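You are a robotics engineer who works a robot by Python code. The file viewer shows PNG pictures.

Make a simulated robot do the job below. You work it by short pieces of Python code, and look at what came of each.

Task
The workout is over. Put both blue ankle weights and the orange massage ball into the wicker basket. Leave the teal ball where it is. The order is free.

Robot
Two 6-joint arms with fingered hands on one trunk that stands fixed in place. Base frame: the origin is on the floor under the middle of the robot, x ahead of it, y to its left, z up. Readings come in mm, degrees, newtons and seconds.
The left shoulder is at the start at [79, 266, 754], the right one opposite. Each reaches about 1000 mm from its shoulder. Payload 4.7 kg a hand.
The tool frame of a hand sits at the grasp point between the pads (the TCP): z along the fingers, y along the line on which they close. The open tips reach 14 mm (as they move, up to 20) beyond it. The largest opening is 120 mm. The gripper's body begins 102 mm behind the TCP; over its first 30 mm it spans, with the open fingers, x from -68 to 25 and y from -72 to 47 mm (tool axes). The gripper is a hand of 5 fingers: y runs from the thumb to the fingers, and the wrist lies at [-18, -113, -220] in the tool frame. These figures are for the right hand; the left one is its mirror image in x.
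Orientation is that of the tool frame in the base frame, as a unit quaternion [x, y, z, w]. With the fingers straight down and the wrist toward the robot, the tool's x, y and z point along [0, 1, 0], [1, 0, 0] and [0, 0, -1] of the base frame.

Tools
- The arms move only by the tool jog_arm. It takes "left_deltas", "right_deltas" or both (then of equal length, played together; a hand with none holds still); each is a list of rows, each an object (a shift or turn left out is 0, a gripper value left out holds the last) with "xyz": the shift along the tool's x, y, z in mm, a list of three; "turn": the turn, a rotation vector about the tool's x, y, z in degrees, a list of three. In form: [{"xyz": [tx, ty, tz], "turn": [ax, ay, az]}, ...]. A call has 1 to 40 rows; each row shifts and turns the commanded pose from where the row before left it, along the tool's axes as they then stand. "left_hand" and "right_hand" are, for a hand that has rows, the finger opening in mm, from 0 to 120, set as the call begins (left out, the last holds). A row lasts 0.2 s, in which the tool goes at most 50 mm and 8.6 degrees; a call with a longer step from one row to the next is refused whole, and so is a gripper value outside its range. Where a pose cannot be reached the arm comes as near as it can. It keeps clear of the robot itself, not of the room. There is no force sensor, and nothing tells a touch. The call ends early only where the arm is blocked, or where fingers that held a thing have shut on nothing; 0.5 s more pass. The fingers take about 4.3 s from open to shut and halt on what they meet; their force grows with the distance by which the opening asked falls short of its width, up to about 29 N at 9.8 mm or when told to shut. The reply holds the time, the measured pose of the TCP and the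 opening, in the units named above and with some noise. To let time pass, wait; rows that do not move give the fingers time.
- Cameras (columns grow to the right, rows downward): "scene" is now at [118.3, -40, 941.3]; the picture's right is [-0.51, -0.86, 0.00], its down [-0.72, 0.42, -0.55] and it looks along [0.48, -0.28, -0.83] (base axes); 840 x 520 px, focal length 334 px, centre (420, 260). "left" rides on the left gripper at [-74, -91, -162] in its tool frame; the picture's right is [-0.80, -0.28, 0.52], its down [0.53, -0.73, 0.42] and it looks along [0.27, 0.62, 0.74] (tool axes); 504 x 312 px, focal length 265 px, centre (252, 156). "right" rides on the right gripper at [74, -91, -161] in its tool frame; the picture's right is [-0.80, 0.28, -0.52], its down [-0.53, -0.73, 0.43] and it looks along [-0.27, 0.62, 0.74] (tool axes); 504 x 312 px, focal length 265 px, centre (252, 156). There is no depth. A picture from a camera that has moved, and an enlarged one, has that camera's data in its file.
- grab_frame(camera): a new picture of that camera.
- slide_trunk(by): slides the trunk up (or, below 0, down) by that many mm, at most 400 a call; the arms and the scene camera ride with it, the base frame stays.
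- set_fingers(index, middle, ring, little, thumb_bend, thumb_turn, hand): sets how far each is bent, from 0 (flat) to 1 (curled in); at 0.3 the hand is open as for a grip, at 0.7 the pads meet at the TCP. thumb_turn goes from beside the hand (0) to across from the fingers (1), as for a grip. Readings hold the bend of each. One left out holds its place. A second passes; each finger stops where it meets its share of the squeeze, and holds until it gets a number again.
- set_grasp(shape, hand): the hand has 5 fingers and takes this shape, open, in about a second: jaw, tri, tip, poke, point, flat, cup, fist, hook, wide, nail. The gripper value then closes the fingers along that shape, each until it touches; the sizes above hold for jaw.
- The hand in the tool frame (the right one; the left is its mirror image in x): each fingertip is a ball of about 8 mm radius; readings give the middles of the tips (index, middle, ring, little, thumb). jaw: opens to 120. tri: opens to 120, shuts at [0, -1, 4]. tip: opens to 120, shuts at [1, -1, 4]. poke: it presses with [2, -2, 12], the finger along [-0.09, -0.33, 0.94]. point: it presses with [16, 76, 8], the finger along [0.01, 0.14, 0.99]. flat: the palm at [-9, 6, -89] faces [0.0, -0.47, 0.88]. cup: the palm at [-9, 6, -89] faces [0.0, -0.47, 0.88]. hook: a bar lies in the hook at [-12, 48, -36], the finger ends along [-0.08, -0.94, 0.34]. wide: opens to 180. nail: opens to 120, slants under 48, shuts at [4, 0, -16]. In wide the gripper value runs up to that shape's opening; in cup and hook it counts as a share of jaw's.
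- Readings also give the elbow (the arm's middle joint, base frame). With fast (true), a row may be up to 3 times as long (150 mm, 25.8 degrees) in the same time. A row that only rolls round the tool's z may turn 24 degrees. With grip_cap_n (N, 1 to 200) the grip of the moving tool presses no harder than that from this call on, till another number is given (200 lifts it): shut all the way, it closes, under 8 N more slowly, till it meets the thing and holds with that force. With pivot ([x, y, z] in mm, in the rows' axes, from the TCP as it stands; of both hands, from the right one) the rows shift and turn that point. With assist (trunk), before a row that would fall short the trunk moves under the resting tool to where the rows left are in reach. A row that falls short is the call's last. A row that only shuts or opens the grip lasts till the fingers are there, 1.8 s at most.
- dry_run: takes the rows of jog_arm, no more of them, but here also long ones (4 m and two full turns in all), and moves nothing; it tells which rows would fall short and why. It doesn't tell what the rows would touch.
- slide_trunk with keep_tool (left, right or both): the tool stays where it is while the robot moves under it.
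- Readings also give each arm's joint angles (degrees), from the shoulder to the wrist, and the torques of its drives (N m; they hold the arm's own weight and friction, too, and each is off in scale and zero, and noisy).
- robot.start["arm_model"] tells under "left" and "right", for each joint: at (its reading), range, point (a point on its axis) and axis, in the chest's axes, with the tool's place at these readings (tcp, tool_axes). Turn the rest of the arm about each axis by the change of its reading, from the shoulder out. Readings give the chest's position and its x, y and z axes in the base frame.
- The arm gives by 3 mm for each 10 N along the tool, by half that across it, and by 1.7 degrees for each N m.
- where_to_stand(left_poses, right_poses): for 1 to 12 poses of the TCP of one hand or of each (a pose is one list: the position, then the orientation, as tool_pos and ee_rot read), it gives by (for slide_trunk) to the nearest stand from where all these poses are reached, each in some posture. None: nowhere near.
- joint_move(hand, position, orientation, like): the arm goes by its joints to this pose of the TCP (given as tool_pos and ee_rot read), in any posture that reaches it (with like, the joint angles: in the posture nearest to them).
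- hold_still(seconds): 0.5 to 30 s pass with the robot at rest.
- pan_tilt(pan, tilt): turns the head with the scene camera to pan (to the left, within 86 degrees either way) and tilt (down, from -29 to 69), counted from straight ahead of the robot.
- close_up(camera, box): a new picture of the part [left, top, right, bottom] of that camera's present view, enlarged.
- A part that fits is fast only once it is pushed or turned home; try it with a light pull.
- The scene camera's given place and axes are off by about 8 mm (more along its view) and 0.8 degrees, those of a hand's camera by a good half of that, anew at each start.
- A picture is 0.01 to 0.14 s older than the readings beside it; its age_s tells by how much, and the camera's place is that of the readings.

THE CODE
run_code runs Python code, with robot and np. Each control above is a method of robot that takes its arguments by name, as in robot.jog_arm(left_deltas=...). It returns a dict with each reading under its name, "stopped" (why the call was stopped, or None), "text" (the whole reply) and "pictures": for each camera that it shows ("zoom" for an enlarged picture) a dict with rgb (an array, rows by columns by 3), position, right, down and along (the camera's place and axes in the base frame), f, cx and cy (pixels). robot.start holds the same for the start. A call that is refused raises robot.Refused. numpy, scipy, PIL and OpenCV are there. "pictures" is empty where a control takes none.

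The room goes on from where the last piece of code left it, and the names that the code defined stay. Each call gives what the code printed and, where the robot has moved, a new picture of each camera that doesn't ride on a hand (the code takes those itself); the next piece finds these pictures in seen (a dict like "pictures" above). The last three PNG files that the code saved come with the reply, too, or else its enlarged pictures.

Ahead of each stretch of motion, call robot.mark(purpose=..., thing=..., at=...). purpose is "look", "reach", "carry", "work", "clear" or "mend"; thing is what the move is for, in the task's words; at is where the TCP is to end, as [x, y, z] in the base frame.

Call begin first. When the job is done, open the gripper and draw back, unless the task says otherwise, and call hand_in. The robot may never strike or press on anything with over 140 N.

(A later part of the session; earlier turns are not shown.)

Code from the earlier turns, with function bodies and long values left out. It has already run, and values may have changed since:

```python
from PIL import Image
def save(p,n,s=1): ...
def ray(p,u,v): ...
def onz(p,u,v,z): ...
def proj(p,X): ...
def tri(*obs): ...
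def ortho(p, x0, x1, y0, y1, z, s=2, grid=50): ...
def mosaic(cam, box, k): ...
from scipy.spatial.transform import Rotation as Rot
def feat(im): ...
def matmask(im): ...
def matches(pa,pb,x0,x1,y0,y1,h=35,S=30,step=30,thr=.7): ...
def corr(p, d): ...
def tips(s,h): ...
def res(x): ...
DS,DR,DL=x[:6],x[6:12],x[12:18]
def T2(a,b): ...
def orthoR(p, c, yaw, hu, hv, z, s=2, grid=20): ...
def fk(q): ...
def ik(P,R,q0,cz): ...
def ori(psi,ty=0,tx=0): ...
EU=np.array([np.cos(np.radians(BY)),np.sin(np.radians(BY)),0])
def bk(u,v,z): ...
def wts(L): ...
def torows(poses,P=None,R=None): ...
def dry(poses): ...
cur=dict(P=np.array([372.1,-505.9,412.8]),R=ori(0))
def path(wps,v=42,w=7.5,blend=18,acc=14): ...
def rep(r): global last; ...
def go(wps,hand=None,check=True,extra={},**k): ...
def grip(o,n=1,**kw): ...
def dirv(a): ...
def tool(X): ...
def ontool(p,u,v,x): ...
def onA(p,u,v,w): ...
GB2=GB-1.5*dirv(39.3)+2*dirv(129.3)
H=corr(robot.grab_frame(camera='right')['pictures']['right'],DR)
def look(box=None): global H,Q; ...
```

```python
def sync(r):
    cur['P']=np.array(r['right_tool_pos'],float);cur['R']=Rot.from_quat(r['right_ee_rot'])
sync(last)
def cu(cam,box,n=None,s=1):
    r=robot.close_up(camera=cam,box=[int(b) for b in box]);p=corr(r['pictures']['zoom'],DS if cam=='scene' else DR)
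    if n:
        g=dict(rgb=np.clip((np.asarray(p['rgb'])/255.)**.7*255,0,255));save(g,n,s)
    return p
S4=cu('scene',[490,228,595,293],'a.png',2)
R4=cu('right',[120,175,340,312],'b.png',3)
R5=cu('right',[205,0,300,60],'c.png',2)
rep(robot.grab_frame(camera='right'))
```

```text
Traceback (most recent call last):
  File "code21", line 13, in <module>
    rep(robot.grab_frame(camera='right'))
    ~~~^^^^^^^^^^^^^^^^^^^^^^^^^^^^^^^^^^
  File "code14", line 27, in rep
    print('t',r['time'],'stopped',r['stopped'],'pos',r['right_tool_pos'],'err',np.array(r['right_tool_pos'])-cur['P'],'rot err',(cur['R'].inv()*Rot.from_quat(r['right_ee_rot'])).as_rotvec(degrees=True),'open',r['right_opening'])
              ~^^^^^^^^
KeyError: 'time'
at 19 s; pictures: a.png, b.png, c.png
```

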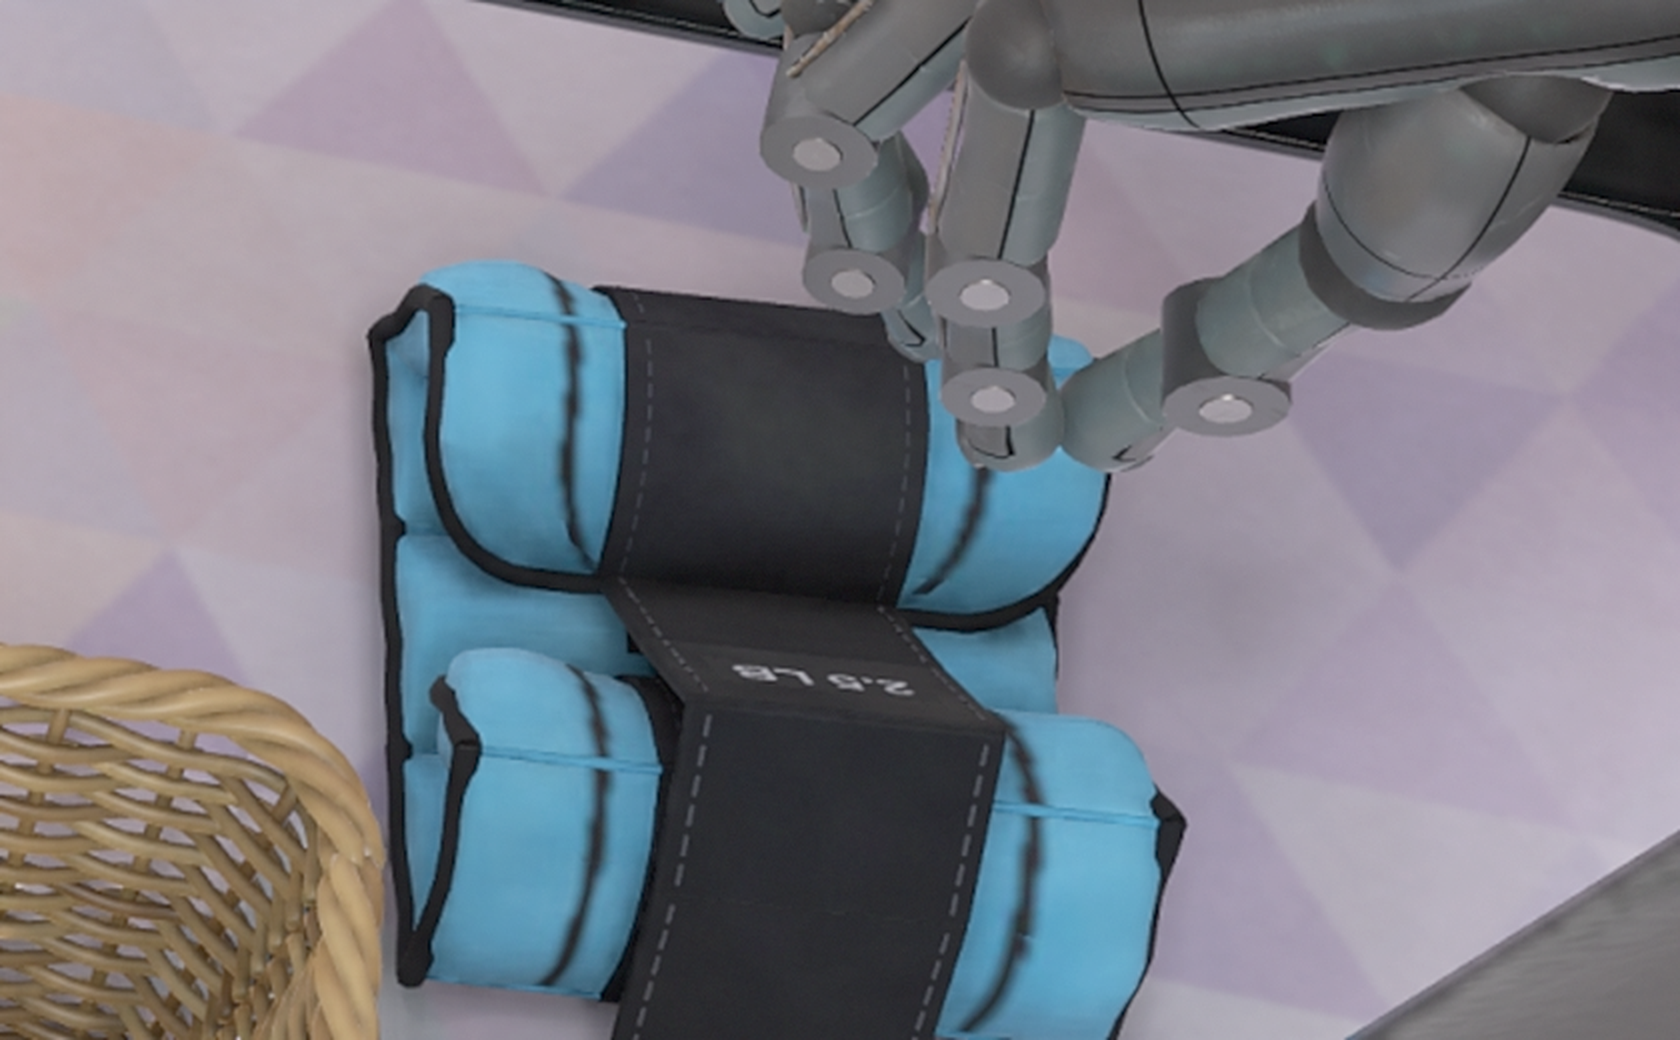

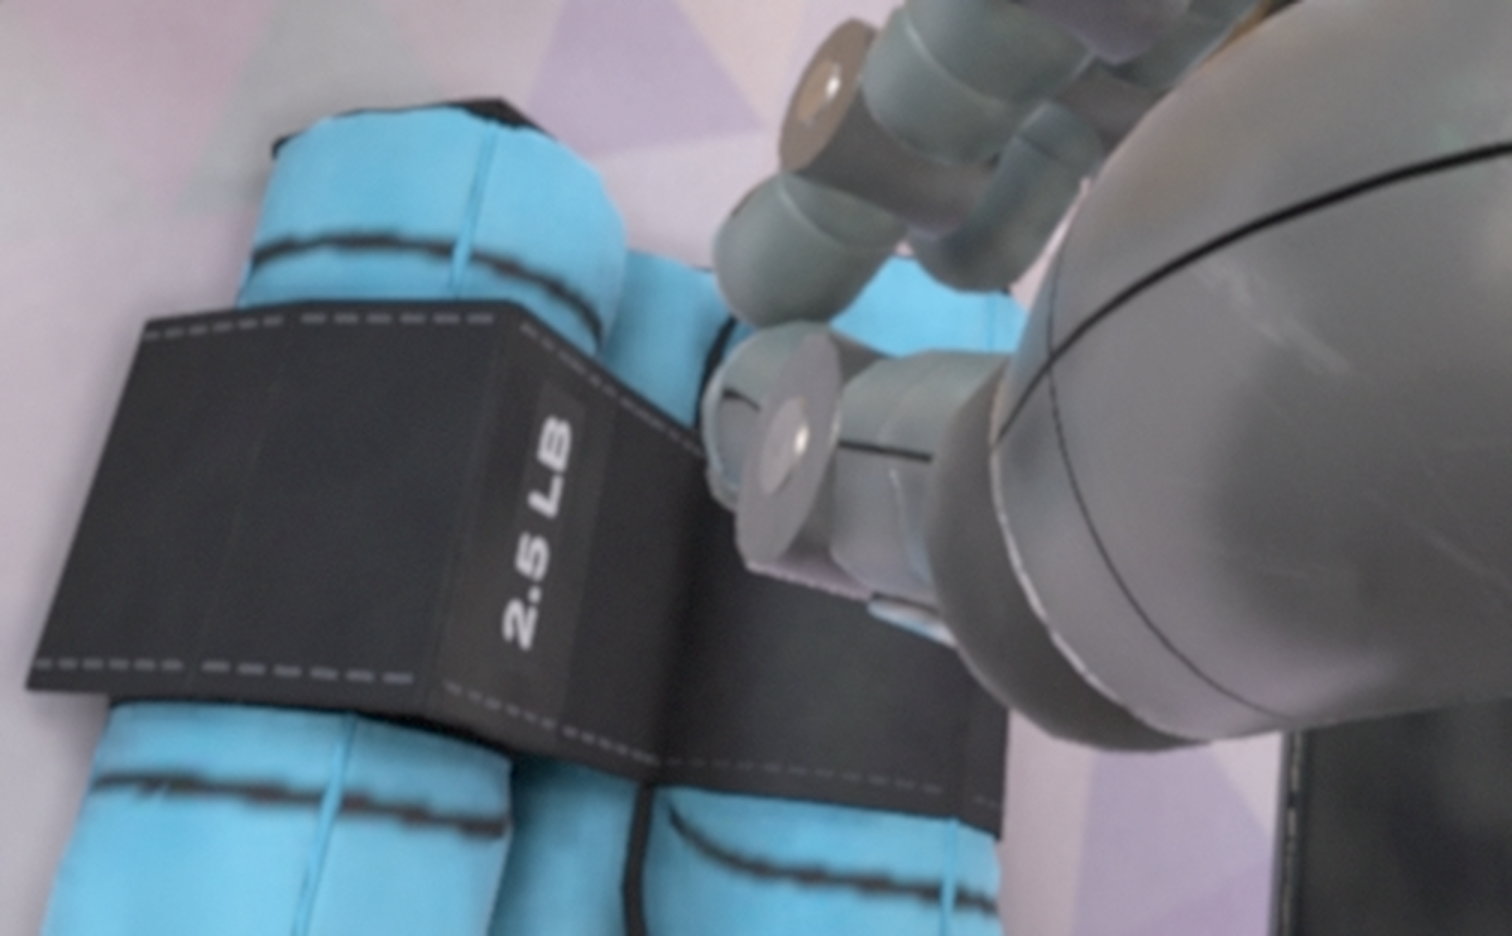

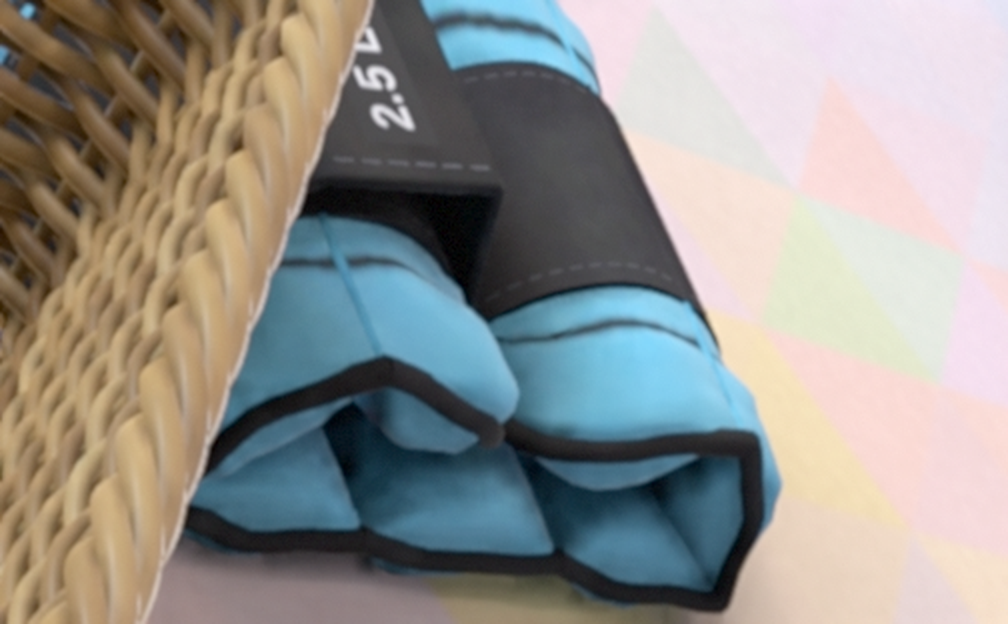

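```python
S5=cu('scene',[495,228,600,300],'a.png',2)
def T(a,b,S=S4):
    X,e=tri((S,a[0]/2,a[1]/2),(R4,b[0]/3,b[1]/3));return X,e
pts={}
for n,a,b in [('strap peak L',(686,700),(510,303)),('strap peak R',(1003,730),(427,715)),('strap root R',(897,605),(650,787)),('seam L end',(470,745),(500,110)),('seam L dash',(598,763),(460,250)),('seam R dash',(1033,812),(330,800)),
 ('near bottom L',(412,975),(280,147)),('B',(750,672),(558,430)),('far seam R',(945,362),(955,835))]:
    X,e=T(a,b);pts[n]=X;print(n,X,e)
for n,a,z in [('botL far',(377,335),13),('botL 2',(393,528),15),('botL 3',(397,752),15),('botL near',(412,975),15),('topL far',(432,297),52),('strap root L',(603,580),45),('seam R end',(1175,822),pts['seam L end'][2])]:
    pts[n]=onz(S4,a[0]/2,a[1]/2,z);print(n,pts[n])
d=pts['botL far']-pts['botL near'];print(np.degrees(np.arctan2(d[1],d[0])),np.linalg.norm(d))
d=pts['strap peak L']-pts['strap peak R'];print(np.degrees(np.arctan2(d[1],d[0])),np.linalg.norm(d))
def toolc(X): return cur['R'].inv().apply(X-cur['P'])
for n,a,b in [('DIP',(992,398),(820,90)),('thIP',(1225,407),(785,443)),('idx tip',(1008,430),(785,260))]:
    X,e=T(a,b);print(n,toolc(X),e)
def ontoolc(p,u,v,x):
    o,d=ray(p,u,v);o=toolc(o);d=cur['R'].inv().apply(d);return o+d*(x-o[0])/d[0]
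print('PIP',ontoolc(S4,985/2,296/2,18),'MCP',ontoolc(S4,1015/2,50/2,7),'thMP',ontoolc(S4,1390/2,250/2,0))
```

```text
strap peak L [ 392.5 -616.6   73. ] [0.1, 0.1]
strap peak R [ 356.6 -665.7   71.3] [0.0, 0.0]
strap root R [ 402.5 -700.8   25.4] [0.0, 0.0]
seam L end [ 411.5 -583.7   58.1] [0.7, 0.7]
seam L dash [ 395.9 -603.8   55.6] [0.2, 0.2]
seam R dash [ 345.1 -671.    52.7] [0.2, 0.2]
near bottom L [ 391.3 -567.5   10.7] [0.1, 0.1]
B [ 394.5 -638.    64.1] [0.9, 0.9]
far seam R [ 433.6 -728.9   57.1] [1.9, 1.9]
botL far [ 515.2 -661.2   13. ]
botL 2 [ 474.2 -630.6   15. ]
botL 3 [ 431.4 -595.9   15. ]
botL near [ 389.9 -565.    15. ]
topL far [ 500.3 -651.2   52. ]
strap root L [ 431.3 -639.9   45. ]
seam R end [ 327.7 -689.2   58.1]
-37.49025744069265 157.9173305713146
53.81647087628479 60.79225678748419
DIP [14.3 10.1 -8.6] [0.9, 0.9]
thIP [  7.1 -26.2 -13.8] [0.6, 0.6]
idx tip [ 3.6  2.  11.7] [1.0, 1.0]
PIP [ 18.   20.1 -37.1] MCP [  7.   32.5 -84.3] thMP [  0.  -37.3 -53.8]
at 19 s; pictures: a.png
```

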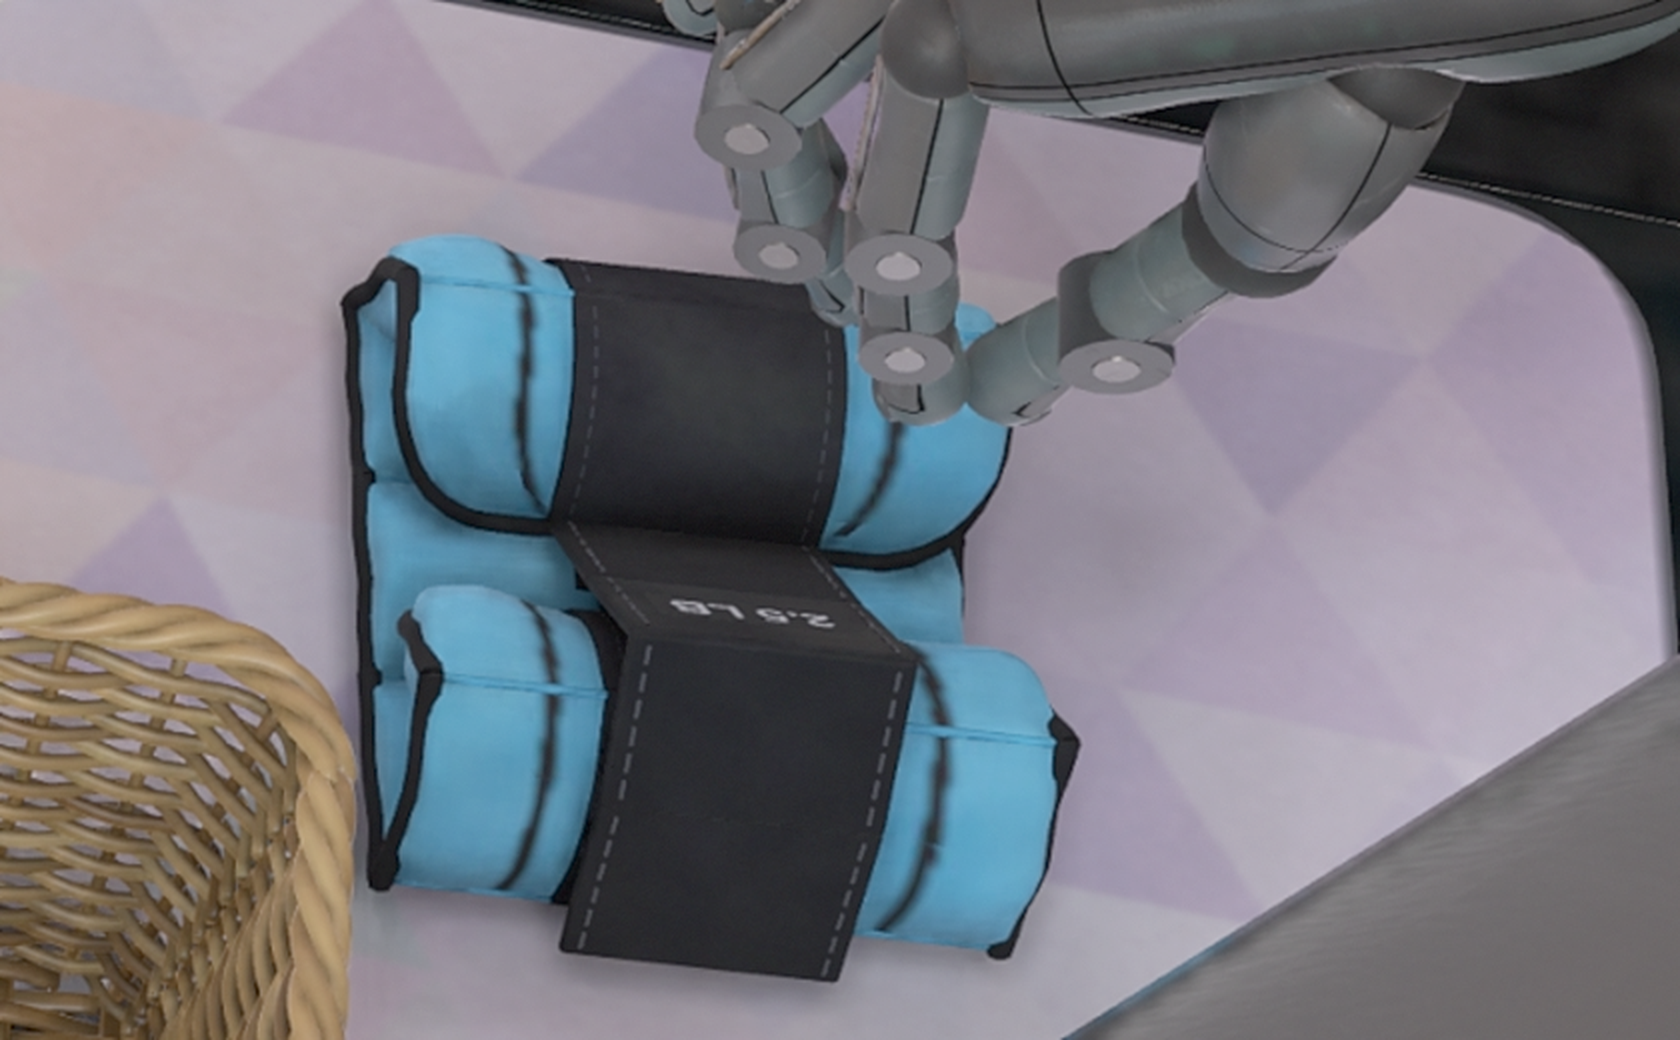

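```python
def handcam(P,R):
    p=dict(R4);A=R*cur['R'].inv()
    p['position']=P+A.apply(R4['position']-cur['P'])
    for k in('right','down','along'):p[k]=A.apply(R4[k])
    p['f'],p['cx'],p['cy']=264.7,252,156
    return p
def scam(box):
    k=min(840/(box[2]-box[0]),520/(box[3]-box[1]));p=dict(S4);p['f']=333.8*k
    p['cx']=420+(420-(box[0]+box[2])/2)*k;p['cy']=260+(260-(box[1]+box[3])/2)*k;return p
P16=np.array([373.3,-632.6,126.4]);R16=ori(39.3)*Rot.from_rotvec([-.4,.6,.4],degrees=True)
h=handcam(P16,R16);s=scam([490,220,620,320])
for n,a,b in [('rootL',(323,227),(507,352)),('rootR',(421,257),(448,503)),('idx',(287,226),(502,325)),('B',(317,325),(358,362)),('nearR',(331,476),(169,449)),('dashR end',(436,247),(462,520))]:
    X,e=tri((s,*a),(h,b[0]/2,b[1]/2));print(n,R16.inv().apply(X-P16),e)
eB=dirv(-37);nB=dirv(53);oB=np.array([350,-619.5,0])
def inB(X): return np.array([(X-oB)@eB,(X-oB)@nB,X[2]])
for n in pts: print(n,inB(pts[n]))
def onw(p,u,v,w):
    o,d=ray(p,u,v);t=(w-(o-oB)@nB)/(d@nB);return inB(o+t*d)
print('scene L edge');
for uv in [(603,585),(645,645),(686,700),(650,880)]:print(onw(S4,uv[0]/2,uv[1]/2,28))
print('hand R edge')
for uv in [(650,787),(545,755),(427,715),(185,697),(28,688)]:print(onw(R4,uv[0]/3,uv[1]/3,-33))
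print('L piping',[onw(S4,u/2,v/2,65) for u,v in [(470,745),(440,685),(432,297),(432,440)]])
c=oB+80*eB
Image.fromarray(np.vstack([np.hstack([orthoR(p,c,-37,110,90,z,s=3,grid=10*2) for p in (S5,R4)]) for z in (30,45)])).save('o.png')
```

```text
rootL [ 5.8 29.9 -1.6] [2.3, 2.3]
rootR [  1.7 -27.5   7.8] [0.2, 0.2]
idx [ 7.2 47.5  7. ] [1.1, 1.1]
B [47.3 15.1 36.4] [0.3, 0.3]
nearR [ 91.  -25.4 119. ] [0.1, 0.1]
dashR end [ -1.9 -32.7   0.1] [0.0, 0.0]
strap peak L [32.2 27.8 73. ]
strap peak R [ 33.1 -32.9  71.3]
strap root R [ 90.9 -33.4  25.4]
seam L end [27.6 65.6 58.1]
seam L dash [27.2 40.2 55.6]
seam R dash [ 27.1 -44.1  52.7]
near bottom L [ 1.7 66.4 10.7]
B [46.7 12.  64.1]
far seam R [132.6 -37.1  57.1]
botL far [157.   66.2  13. ]
botL 2 [105.9  65.8  15. ]
botL 3 [50.8 67.8 15. ]
botL near [-0.9 67.5 15. ]
topL far [139.1  65.1  52. ]
strap root L [77.2 32.7 45. ]
seam R end [ 24.2 -69.   58.1]
scene L edge
[86.  28.  30.3]
[57.3 28.  52.8]
[31.8 28.  73.6]
[ 9.2 28.  43.1]
hand R edge
[ 92.6 -33.   21.7]
[ 62.4 -33.   45.5]
[ 32.8 -33.   72. ]
[  3.9 -33.   48.2]
[-14.9 -33.   28.6]
L piping [array([27.8, 65. , 56.5]), array([52.6, 65. , 38.8]), array([139.4,  65. ,  51.5]), array([108.1,  65. ,  44.7])]
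at 19 s; pictures: o.png
```

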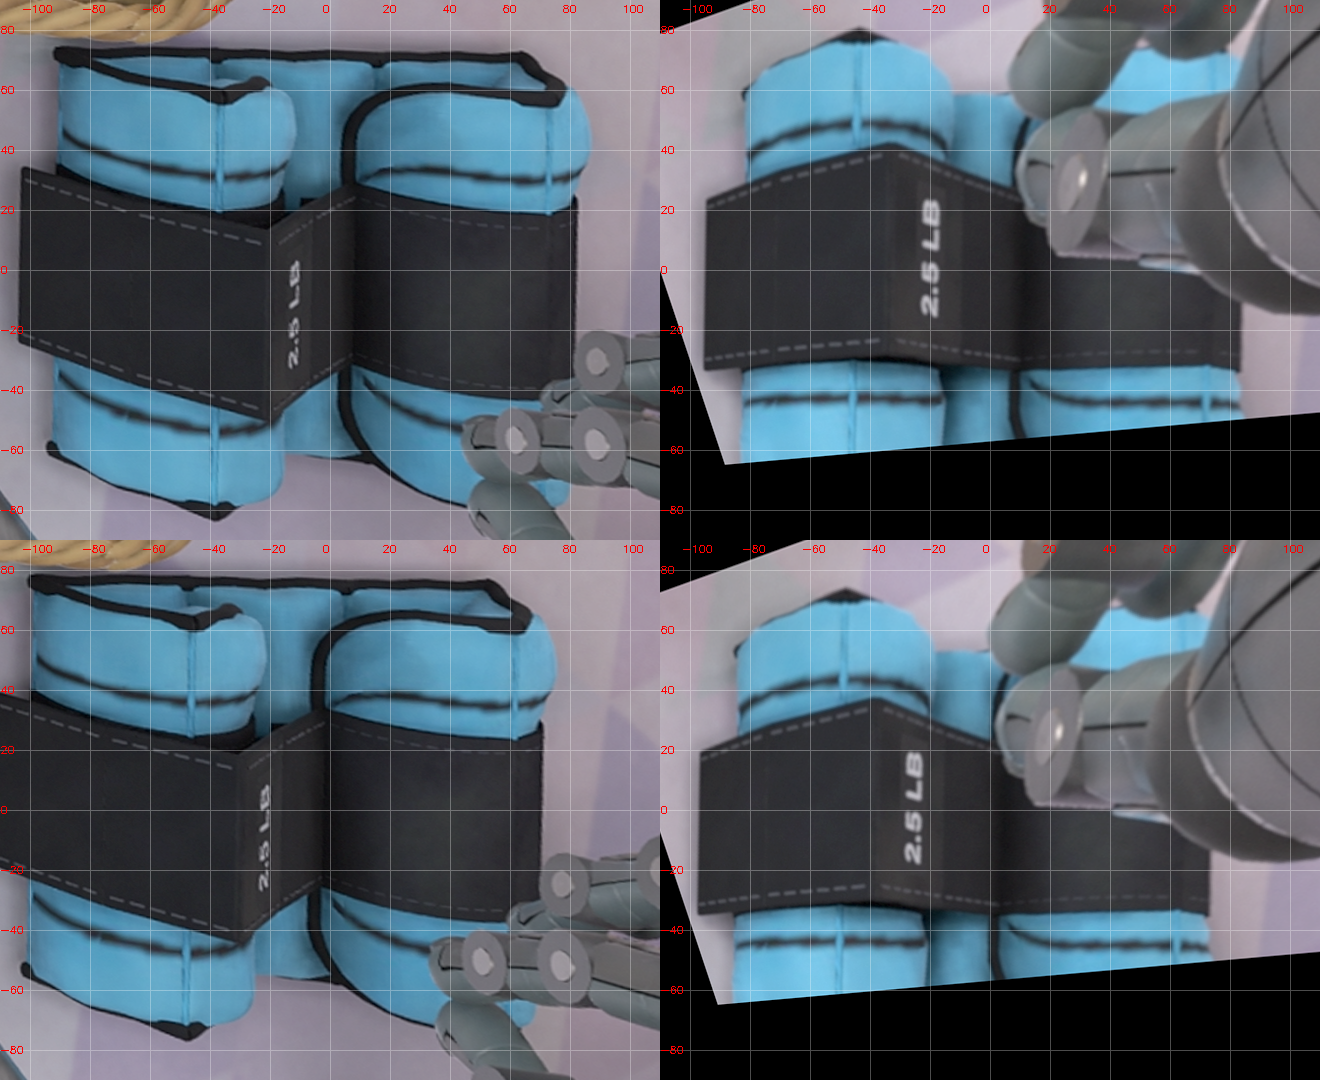

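```python
G=oB+123*eB-10.5*nB;RG=ori(53,0,3)
print(G,RG.apply([0,86,-8]),RG.apply([0,-69,3]))
print(dry([(G+[0,0,105],RG),(G+[0,0,34],RG),(G-25*eB+[0,0,380],RG),(bk(72,0,380),ori(48,0,3)),(bk(72,0,50),ori(48,0,3))]))
robot.mark(purpose='mend',thing='blue ankle weight',at=[float(G[0]),float(G[1]),36])
r=go([(G+[0,0,100],RG)],hand=180,v=10,acc=5)
look([490,215,620,305])
```

```text
[ 441.9 -701.9    0. ] [51.9 68.9  3.5] [-41.6 -55.2   0.6]
right hand would fall short: row 2 (row 2: the arm is stretched; short by 52.0 mm and 0.0 degrees; another posture of the arm reaches the last pose; with assist the robot looks for a place from which the rows are in reach)
right fingertips at the last pose, as now bent (base frame): [[375.0, -357.0, 44.0], [400.0, -359.0, 44.0], [423.0, -361.0, 47.0], [457.0, -351.0, 66.0], [370.0, -373.0, 46.0]]
t 22.3 stopped None pos [442.9, -701.4, 99.7] err [ 1.   0.5 -0.3] rot err [-0.1  0.2 -0.2] open 179.1
  tips [[7.9, 97.7, -19.4], [-12.9, 98.5, -18.2], [-33.2, 99.1, -23.2], [-54.8, 93.0, -46.3], [0.6, -99.2, -18.7]] bend [0.14, 0.15, 0.12, 0.0, 0.0, 1.0]
  q [16.2, 48.3, 0.0, 26.6, 90.2, -72.1, -111.1] tq [14.45, 25.03, 1.13, 5.28, 1.15, -0.58, 0.06] chest [3.6, -1.7, 751.8]
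at 22 s; pictures: scene, h.png, q.png
```

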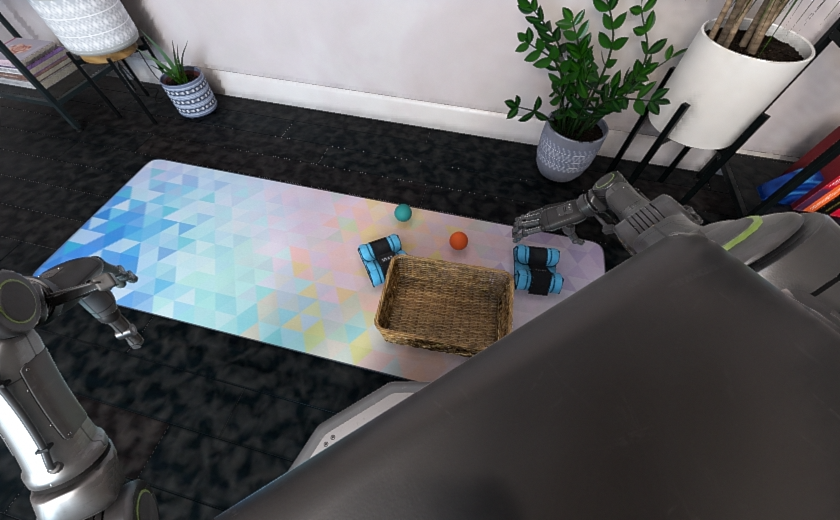

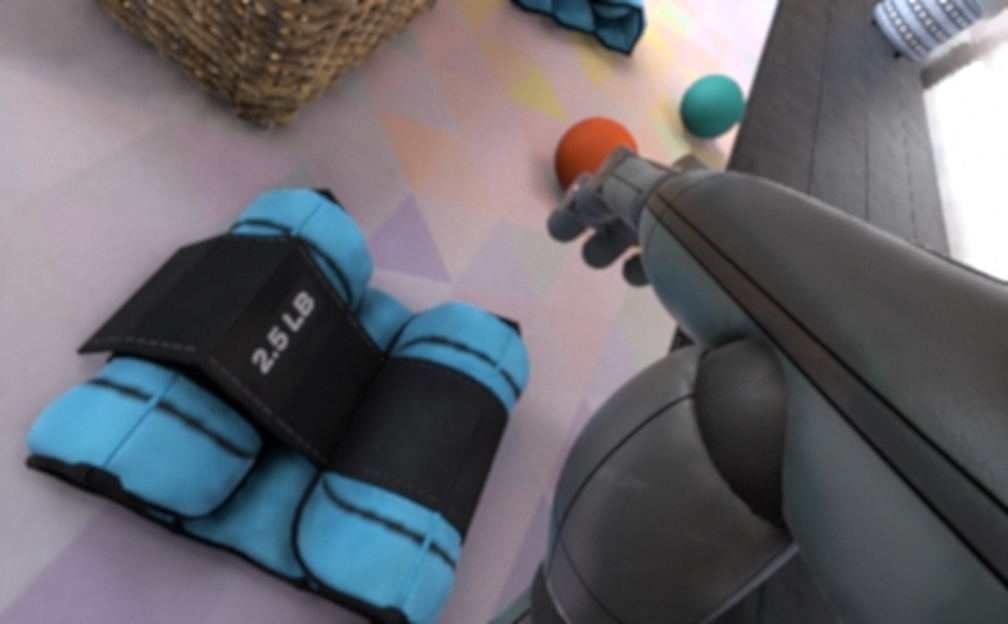

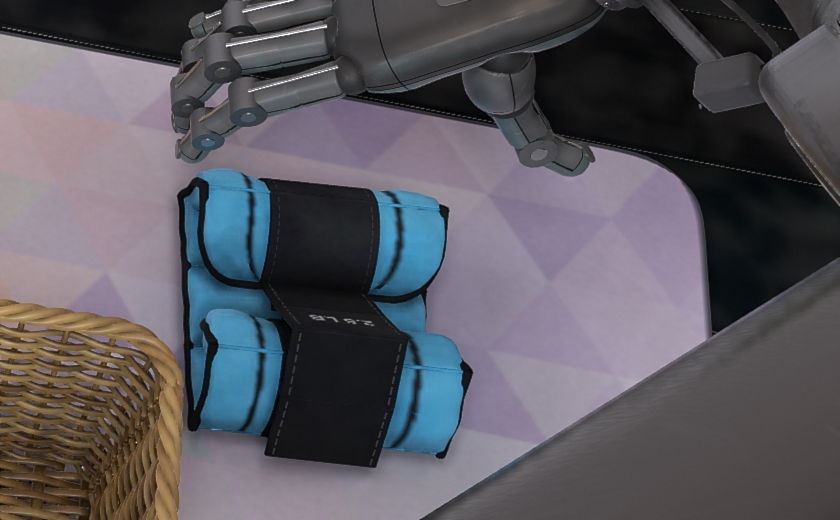

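```python
for n,a,b in [('rootL',(265,284),(388,356)),('rootR',(367,294),(322,468)),('far corner R',(445,208),(390,614)),('far corner L',(200,181),(516,322)),('seam strap R',(375,199),(446,514)),('peak R',(407,334),(196,360))]:
    X,e=tri((Q,*a),(H,b[0]/2,b[1]/2));print(n,inB(X),tool(X),e)
for cz in (688,752,800):
  for u in (72,-72):
    q=[-15,32,0,115,56,-68,-42]
    for z in (300,350,400):
        q,e,el=ik(bk(u,0,z),ori(48,0,3),q,cz);print(cz,u,z,q,round(e,1))
```

```text
rootL [90.3 26.9 29.3] [32.8 40.  68.6] [2.1, 2.1]
rootR [ 90.1 -31.6  26.6] [ 33.1 -18.3  74.2] [0.8, 0.8]
far corner R [134.1 -71.5  54.1] [-10.6 -59.7  48.6] [0.2, 0.2]
far corner L [136.1  67.2  57.9] [-13.   78.7  37.9] [0.8, 0.8]
seam strap R [138.8 -32.3  53.5] [-15.4 -20.5  47.3] [1.8, 1.8]
peak R [ 31.5 -31.3  77.2] [ 91.9 -20.3  23.9] [0.5, 0.5]
688 72 300 [ -8.3  53.8   0.  135.9  65.2 -75.7 -12.2] 0.0
688 72 350 [ -5.4  63.1   0.  139.7  70.7 -72.6  -4.4] 0.0
688 72 400 [ -2.6  73.9   0.  142.2  77.  -67.1   2. ] 0.0
688 -72 300 [  10.9   23.4    0.   129.8   47.6 -103.6  -16.3] 0.0
688 -72 350 [  16.1   27.6    0.   133.4   53.6 -107.5   -7.7] 0.0
688 -72 400 [  22.2   32.2    0.   136.    60.6 -110.1    1. ] 0.0
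752 72 300 [-11.2  43.9   0.  129.7  59.4 -76.6 -22.9] 0.0
752 72 350 [ -9.   51.5   0.  134.7  63.8 -76.1 -14.5] 0.0
752 72 400 [ -6.3  60.4   0.  138.7  69.1 -73.7  -6.5] 0.0
752 -72 300 [  5.4  18.7   0.  123.8  41.8 -97.2 -26.3] 0.0
752 -72 350 [   9.5   22.3    0.   128.6   46.1 -102.3  -18.6] 0.0
752 -72 400 [  14.6   26.4    0.   132.5   51.8 -106.5  -10.2] 0.0
800 72 300 [-12.8  37.7   0.  124.1  56.  -75.5 -30.8] 0.0
800 72 350 [-11.2  44.1   0.  129.9  59.5 -76.6 -22.6] 0.0
800 72 400 [ -8.9  51.8   0.  134.9  64.  -76.1 -14.2] 0.0
800 -72 300 [  2.3  15.8   0.  118.4  38.8 -91.6 -33. ] 0.0
800 -72 350 [  5.6  18.8   0.  124.   42.  -97.4 -26. ] 0.0
800 -72 400 [   9.7   22.4    0.   128.8   46.3 -102.5  -18.3] 0.0
at 22 s; pictures: none, as the robot has not moved
```

```python
def trunk(by,**k):
    z0=last['chest position'][2]
    r=robot.slide_trunk(by=by,**k)
    if not k: cur['P']=cur['P']+[0,0,by]
    rep(r);print('  left',r['left_tool_pos'],r['left_elbow']);return r
trunk(-62)
r=go([(cur['P']-5*eB,RG)],hand=0,v=5,acc=5)
grip(0)
look([490,215,620,305])
```

```text
t 23.6 stopped None pos [443.0, -702.7, 38.7] err [ 1.1 -0.8  0.7] rot err [ 0.2  0.1 -0. ] open 179.1
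  tips [[7.9, 97.7, -19.4], [-12.9, 98.5, -18.2], [-33.2, 99.1, -23.2], [-54.8, 93.0, -46.3], [0.6, -99.2, -18.7]] bend [0.14, 0.15, 0.12, 0.0, 0.0, 1.0]
  q [16.1, 48.4, 0.0, 26.7, 90.1, -72.0, -110.9] tq [14.45, 24.62, 0.74, 5.16, 1.22, -0.43, 0.02] chest [1.1, -0.8, 689.6]
  left [593.6, 264.1, 344.9] [274.9, 345.4, 320.6]
t 24.5 stopped None pos [439.6, -698.5, 39.1] err [1.7 0.4 1.1] rot err [-0.1 -0.  -0. ] open 162.3
  tips [[6.5, 87.7, -9.8], [-13.1, 86.8, -8.0], [-32.2, 87.5, -12.0], [-51.6, 81.4, -32.3], [0.2, -89.6, -8.7]] bend [0.21, 0.21, 0.2, 0.14, 0.05, 1.0]
  q [14.3, 48.4, 0.0, 30.2, 90.5, -71.6, -109.1] tq [12.65, 25.93, 0.95, 3.86, 0.68, -0.4, -0.09] chest [1.1, -0.8, 689.7]
t 25.5 stopped None pos [439.1, -698.7, 38.9] err [1.2 0.2 0.9] rot err [-0.1 -0.  -0. ] open 154.7
  tips [[8.6, 90.0, -11.6], [-13.0, 86.8, -8.2], [-33.1, 86.8, -11.6], [-51.0, 64.7, -20.4], [-0.3, -80.6, -3.6]] bend [0.2, 0.21, 0.2, 0.33, 0.01, 1.0]
  q [14.3, 48.4, 0.0, 30.1, 90.5, -71.6, -109.2] tq [12.22, 25.93, 1.16, 4.52, 0.77, -0.35, 0.01] chest [1.1, -0.8, 689.7]
at 26 s; pictures: scene, h.png, q.png
```

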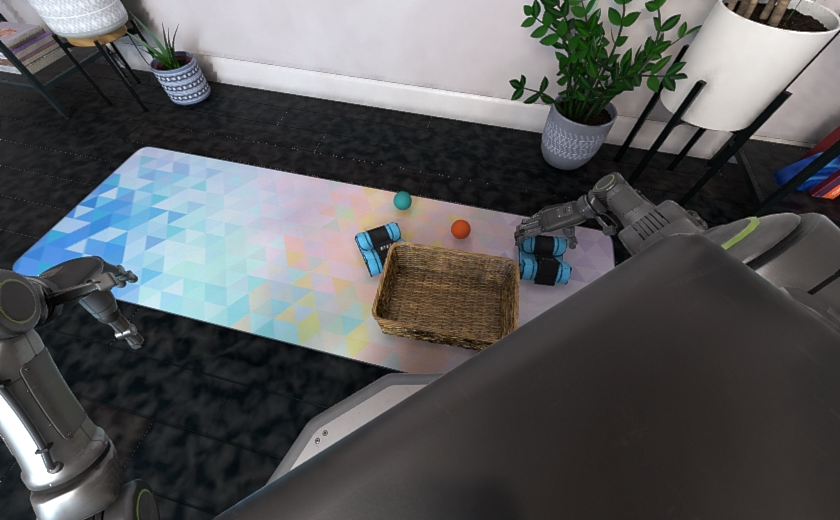

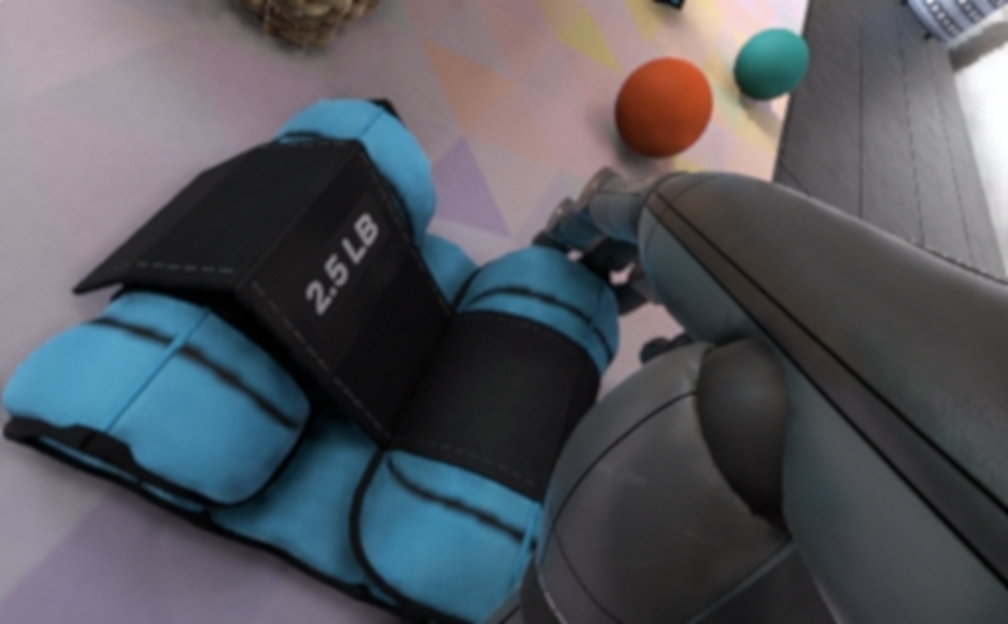

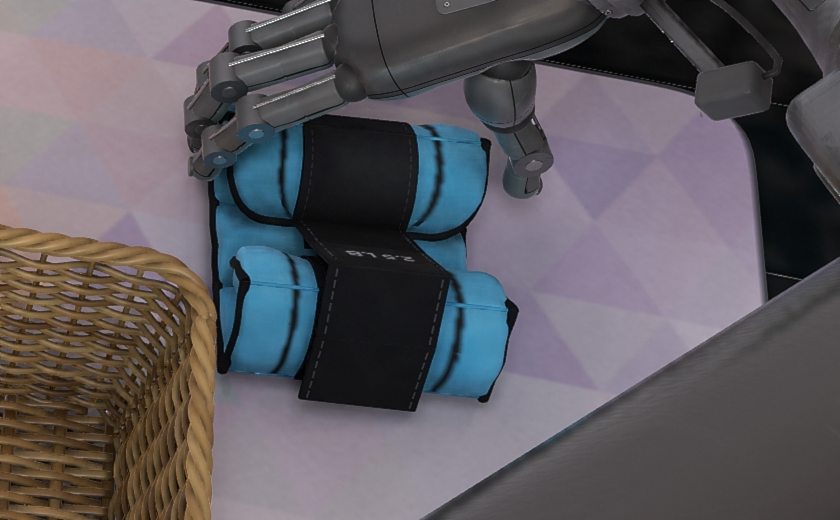

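```python
rep(robot.hold_still(seconds=1.0))
look([490,215,620,305])
```

```text
t 27.7 stopped None pos [439.1, -698.3, 39.3] err [1.2 0.6 1.3] rot err [-0.1  0.2 -0.3] open 152.3
  tips [[7.6, 85.4, -9.8], [-13.1, 85.8, -7.0], [-33.5, 85.1, -10.6], [-51.6, 79.6, -30.5], [1.2, -65.7, -0.5]] bend [0.23, 0.23, 0.21, 0.17, 0.02, 1.0]
  q [14.4, 48.4, 0.0, 29.8, 90.6, -71.8, -109.4] tq [12.15, 25.83, 1.36, 4.08, 0.62, -0.05, 0.03] chest [1.0, -0.7, 689.7]
at 28 s; pictures: scene, h.png, q.png
```

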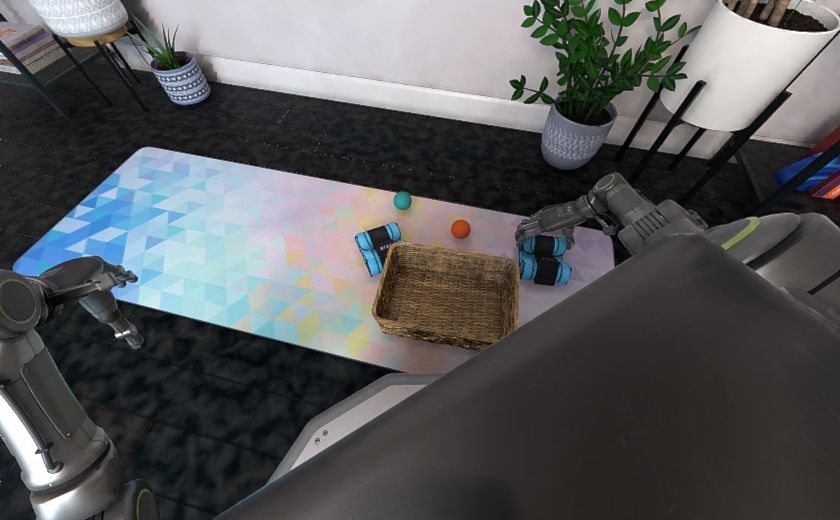

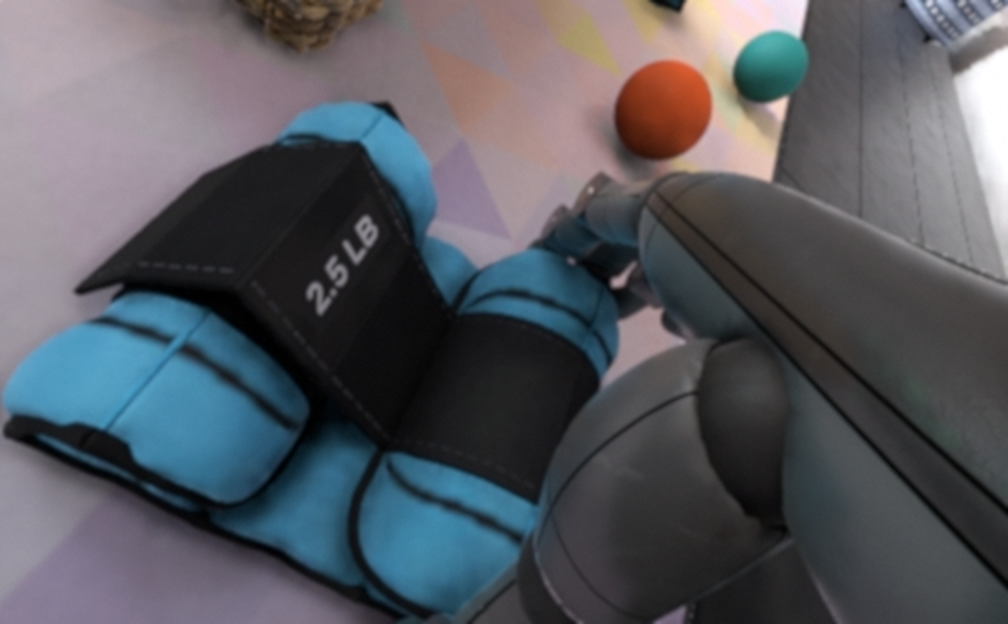

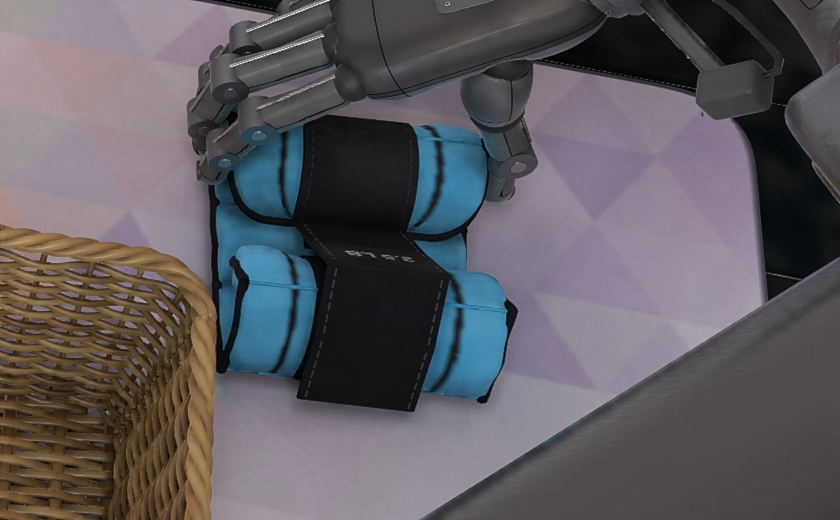

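```python
robot.mark(purpose='carry',thing='blue ankle weight',at=[float(a) for a in bk(72,0,55)])
G1=cur['P']*[1,1,0]
r=go([(G1-20*eB+[0,0,150],RG)],v=14,acc=5)
look([485,195,635,300])
```

```text
t 30.4 stopped None pos [421.8, -689.4, 151.0] err [-0.1 -2.5  1. ] rot err [ 0.1  0.3 -0.1] open 151.2
  tips [[6.7, 84.6, -8.7], [-12.3, 83.7, -5.8], [-31.6, 83.7, -9.8], [-50.9, 78.2, -30.3], [1.9, -67.7, 0.0]] bend [0.23, 0.23, 0.22, 0.17, 0.02, 1.0]
  q [-1.2, 59.2, 0.0, 65.0, 96.8, -70.7, -85.4] tq [14.14, 31.85, 1.08, 6.55, 2.15, 0.17, 0.05] chest [1.5, -1.8, 689.3]
at 30 s; pictures: scene, h.png, q.png
```

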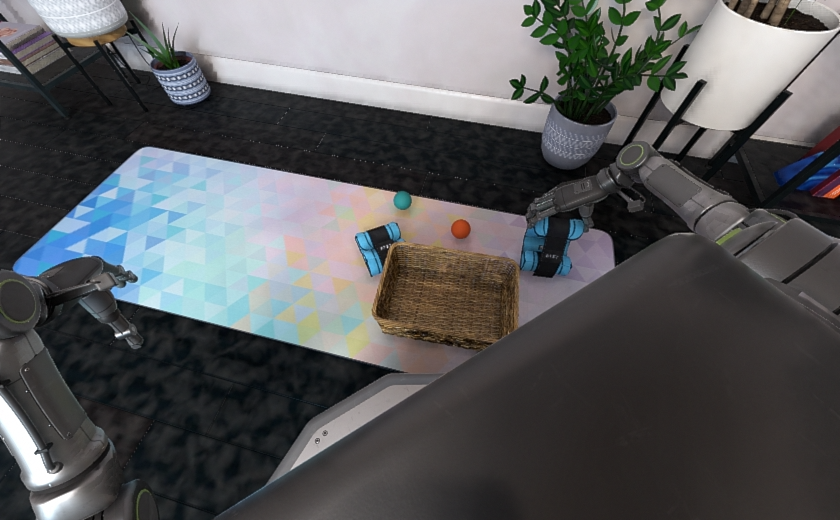

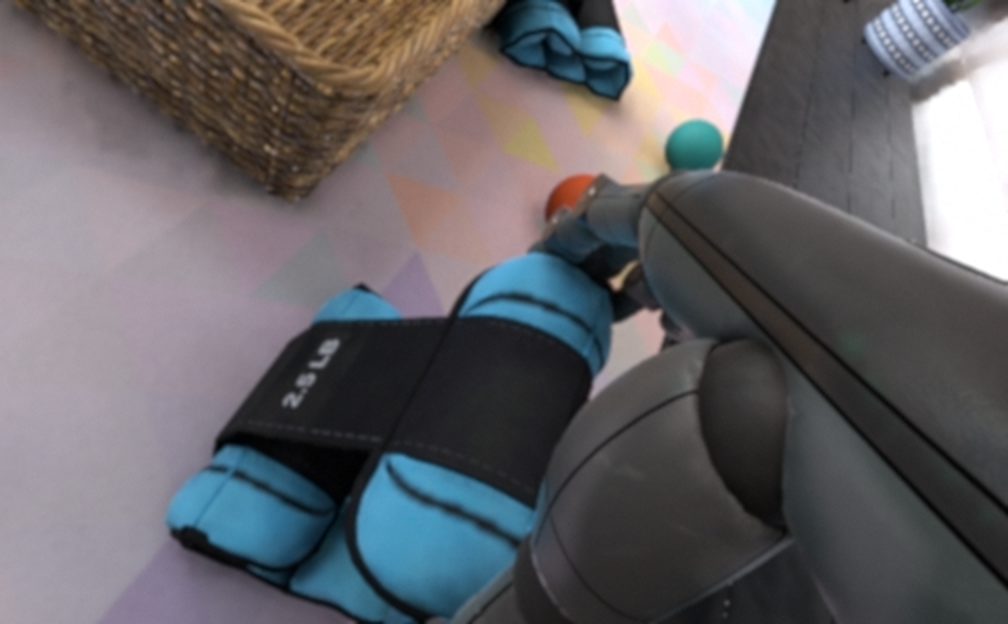

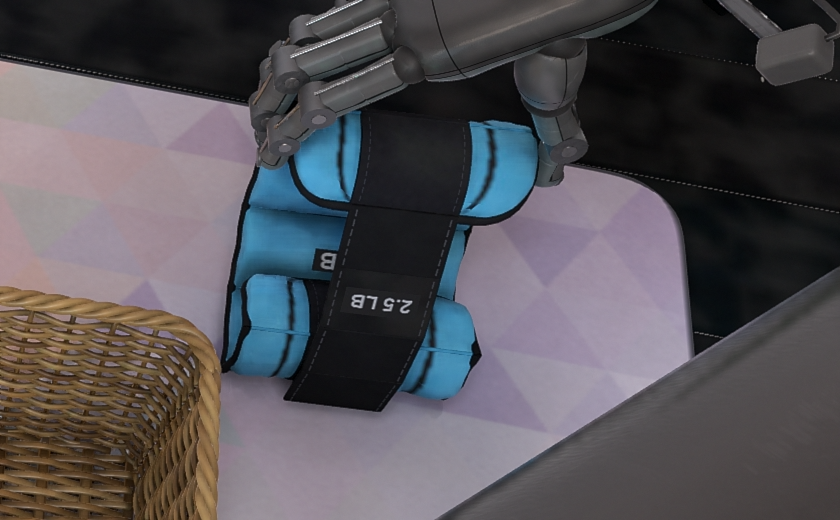

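```python
Hprev=H
r=go([(G1-28*eB+[0,0,225],RG)],v=14,acc=5)
look([485,185,645,295])
```

```text
t 32.4 stopped None pos [416.2, -681.5, 224.5] err [ 0.6  0.5 -0.5] rot err [ 0.2  0.2 -0. ] open 151.3
  tips [[8.3, 84.8, -8.5], [-12.6, 83.8, -6.2], [-31.7, 84.8, -10.0], [-50.9, 78.2, -30.3], [0.0, -66.6, 0.2]] bend [0.23, 0.23, 0.22, 0.17, 0.01, 1.0]
  q [-6.5, 68.0, 0.0, 76.5, 103.6, -68.5, -77.3] tq [12.5, 32.48, 0.57, 5.03, 2.31, 0.22, 0.11] chest [1.5, -1.8, 689.3]
at 32 s; pictures: scene, h.png, q.png
```

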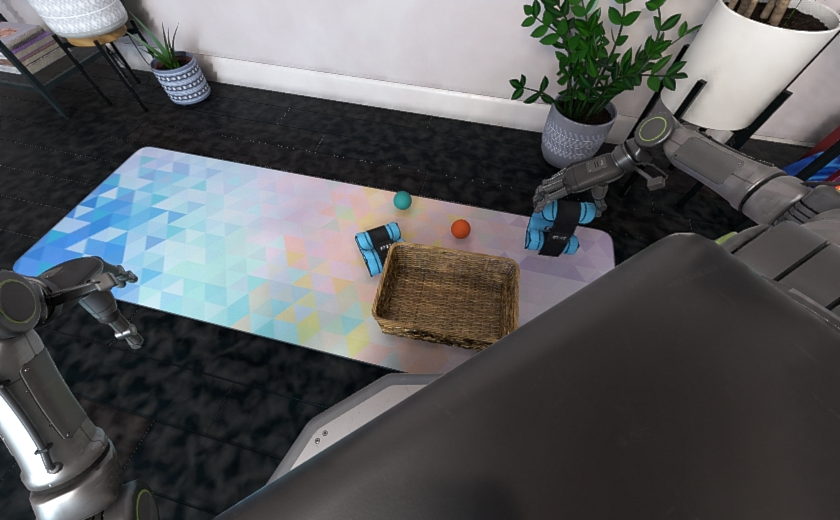

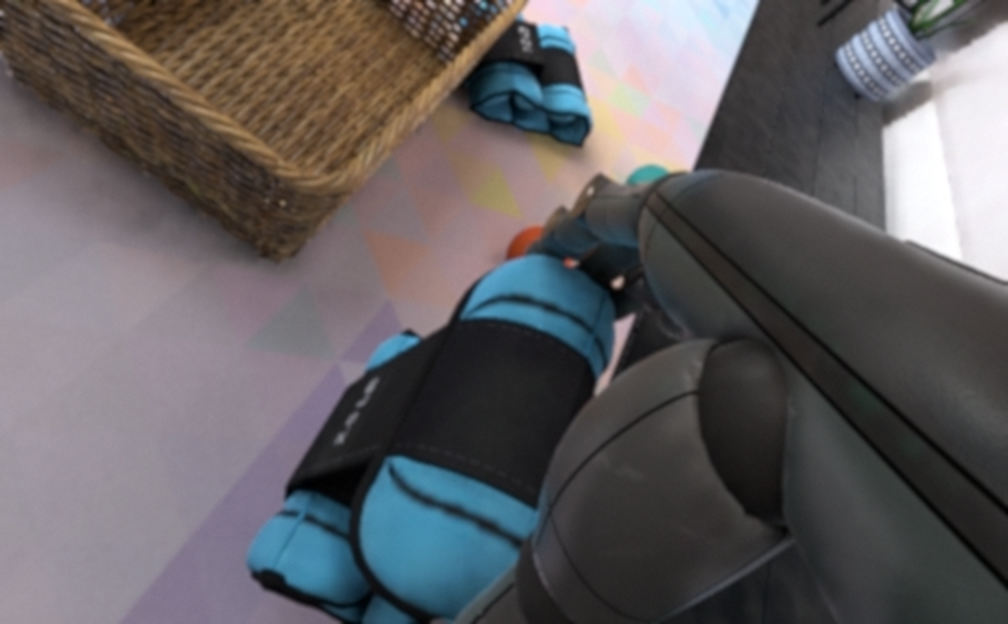

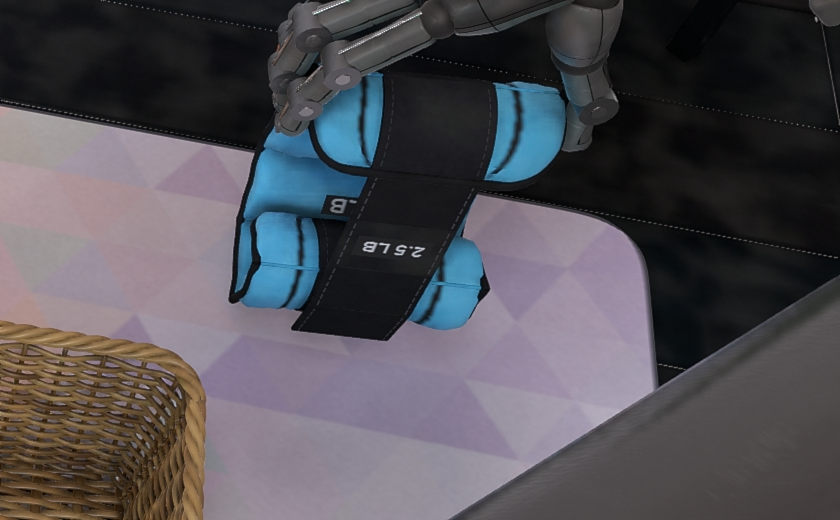

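```python
def onty(p,u,v,y):
    o,d=ray(p,u,v);o=tool(o);d=Rot.from_quat(last['right_ee_rot']).inv().apply(d);return o+d*(y-o[1])/d[1]
for uv in [(260,150),(241,220),(233,298),(256,264),(254,222)]:print(onty(Q,*uv,75))
print('strap',onty(Q,292,329,39),onty(Q,388,340,-21))
print(tool(tri((Q,388,340),(H,286/2,492/2))[0]),tool(tri((Q,487,287),(H,268/2,582/2))[0]))
```

```text
[-51.1  75.   83.5]
[-41.5  75.  140.9]
[ -5.1  75.  177.1]
[ 12.8  75.  116.6]
[-16.6  75.  111.9]
strap [ 16.3  39.  178.3] [ 19.7 -21.  179.7]
[ 32.7 -12.5 159.4] [ 25.1 -58.1 111. ]
at 32 s; pictures: none, as the robot has not moved
```

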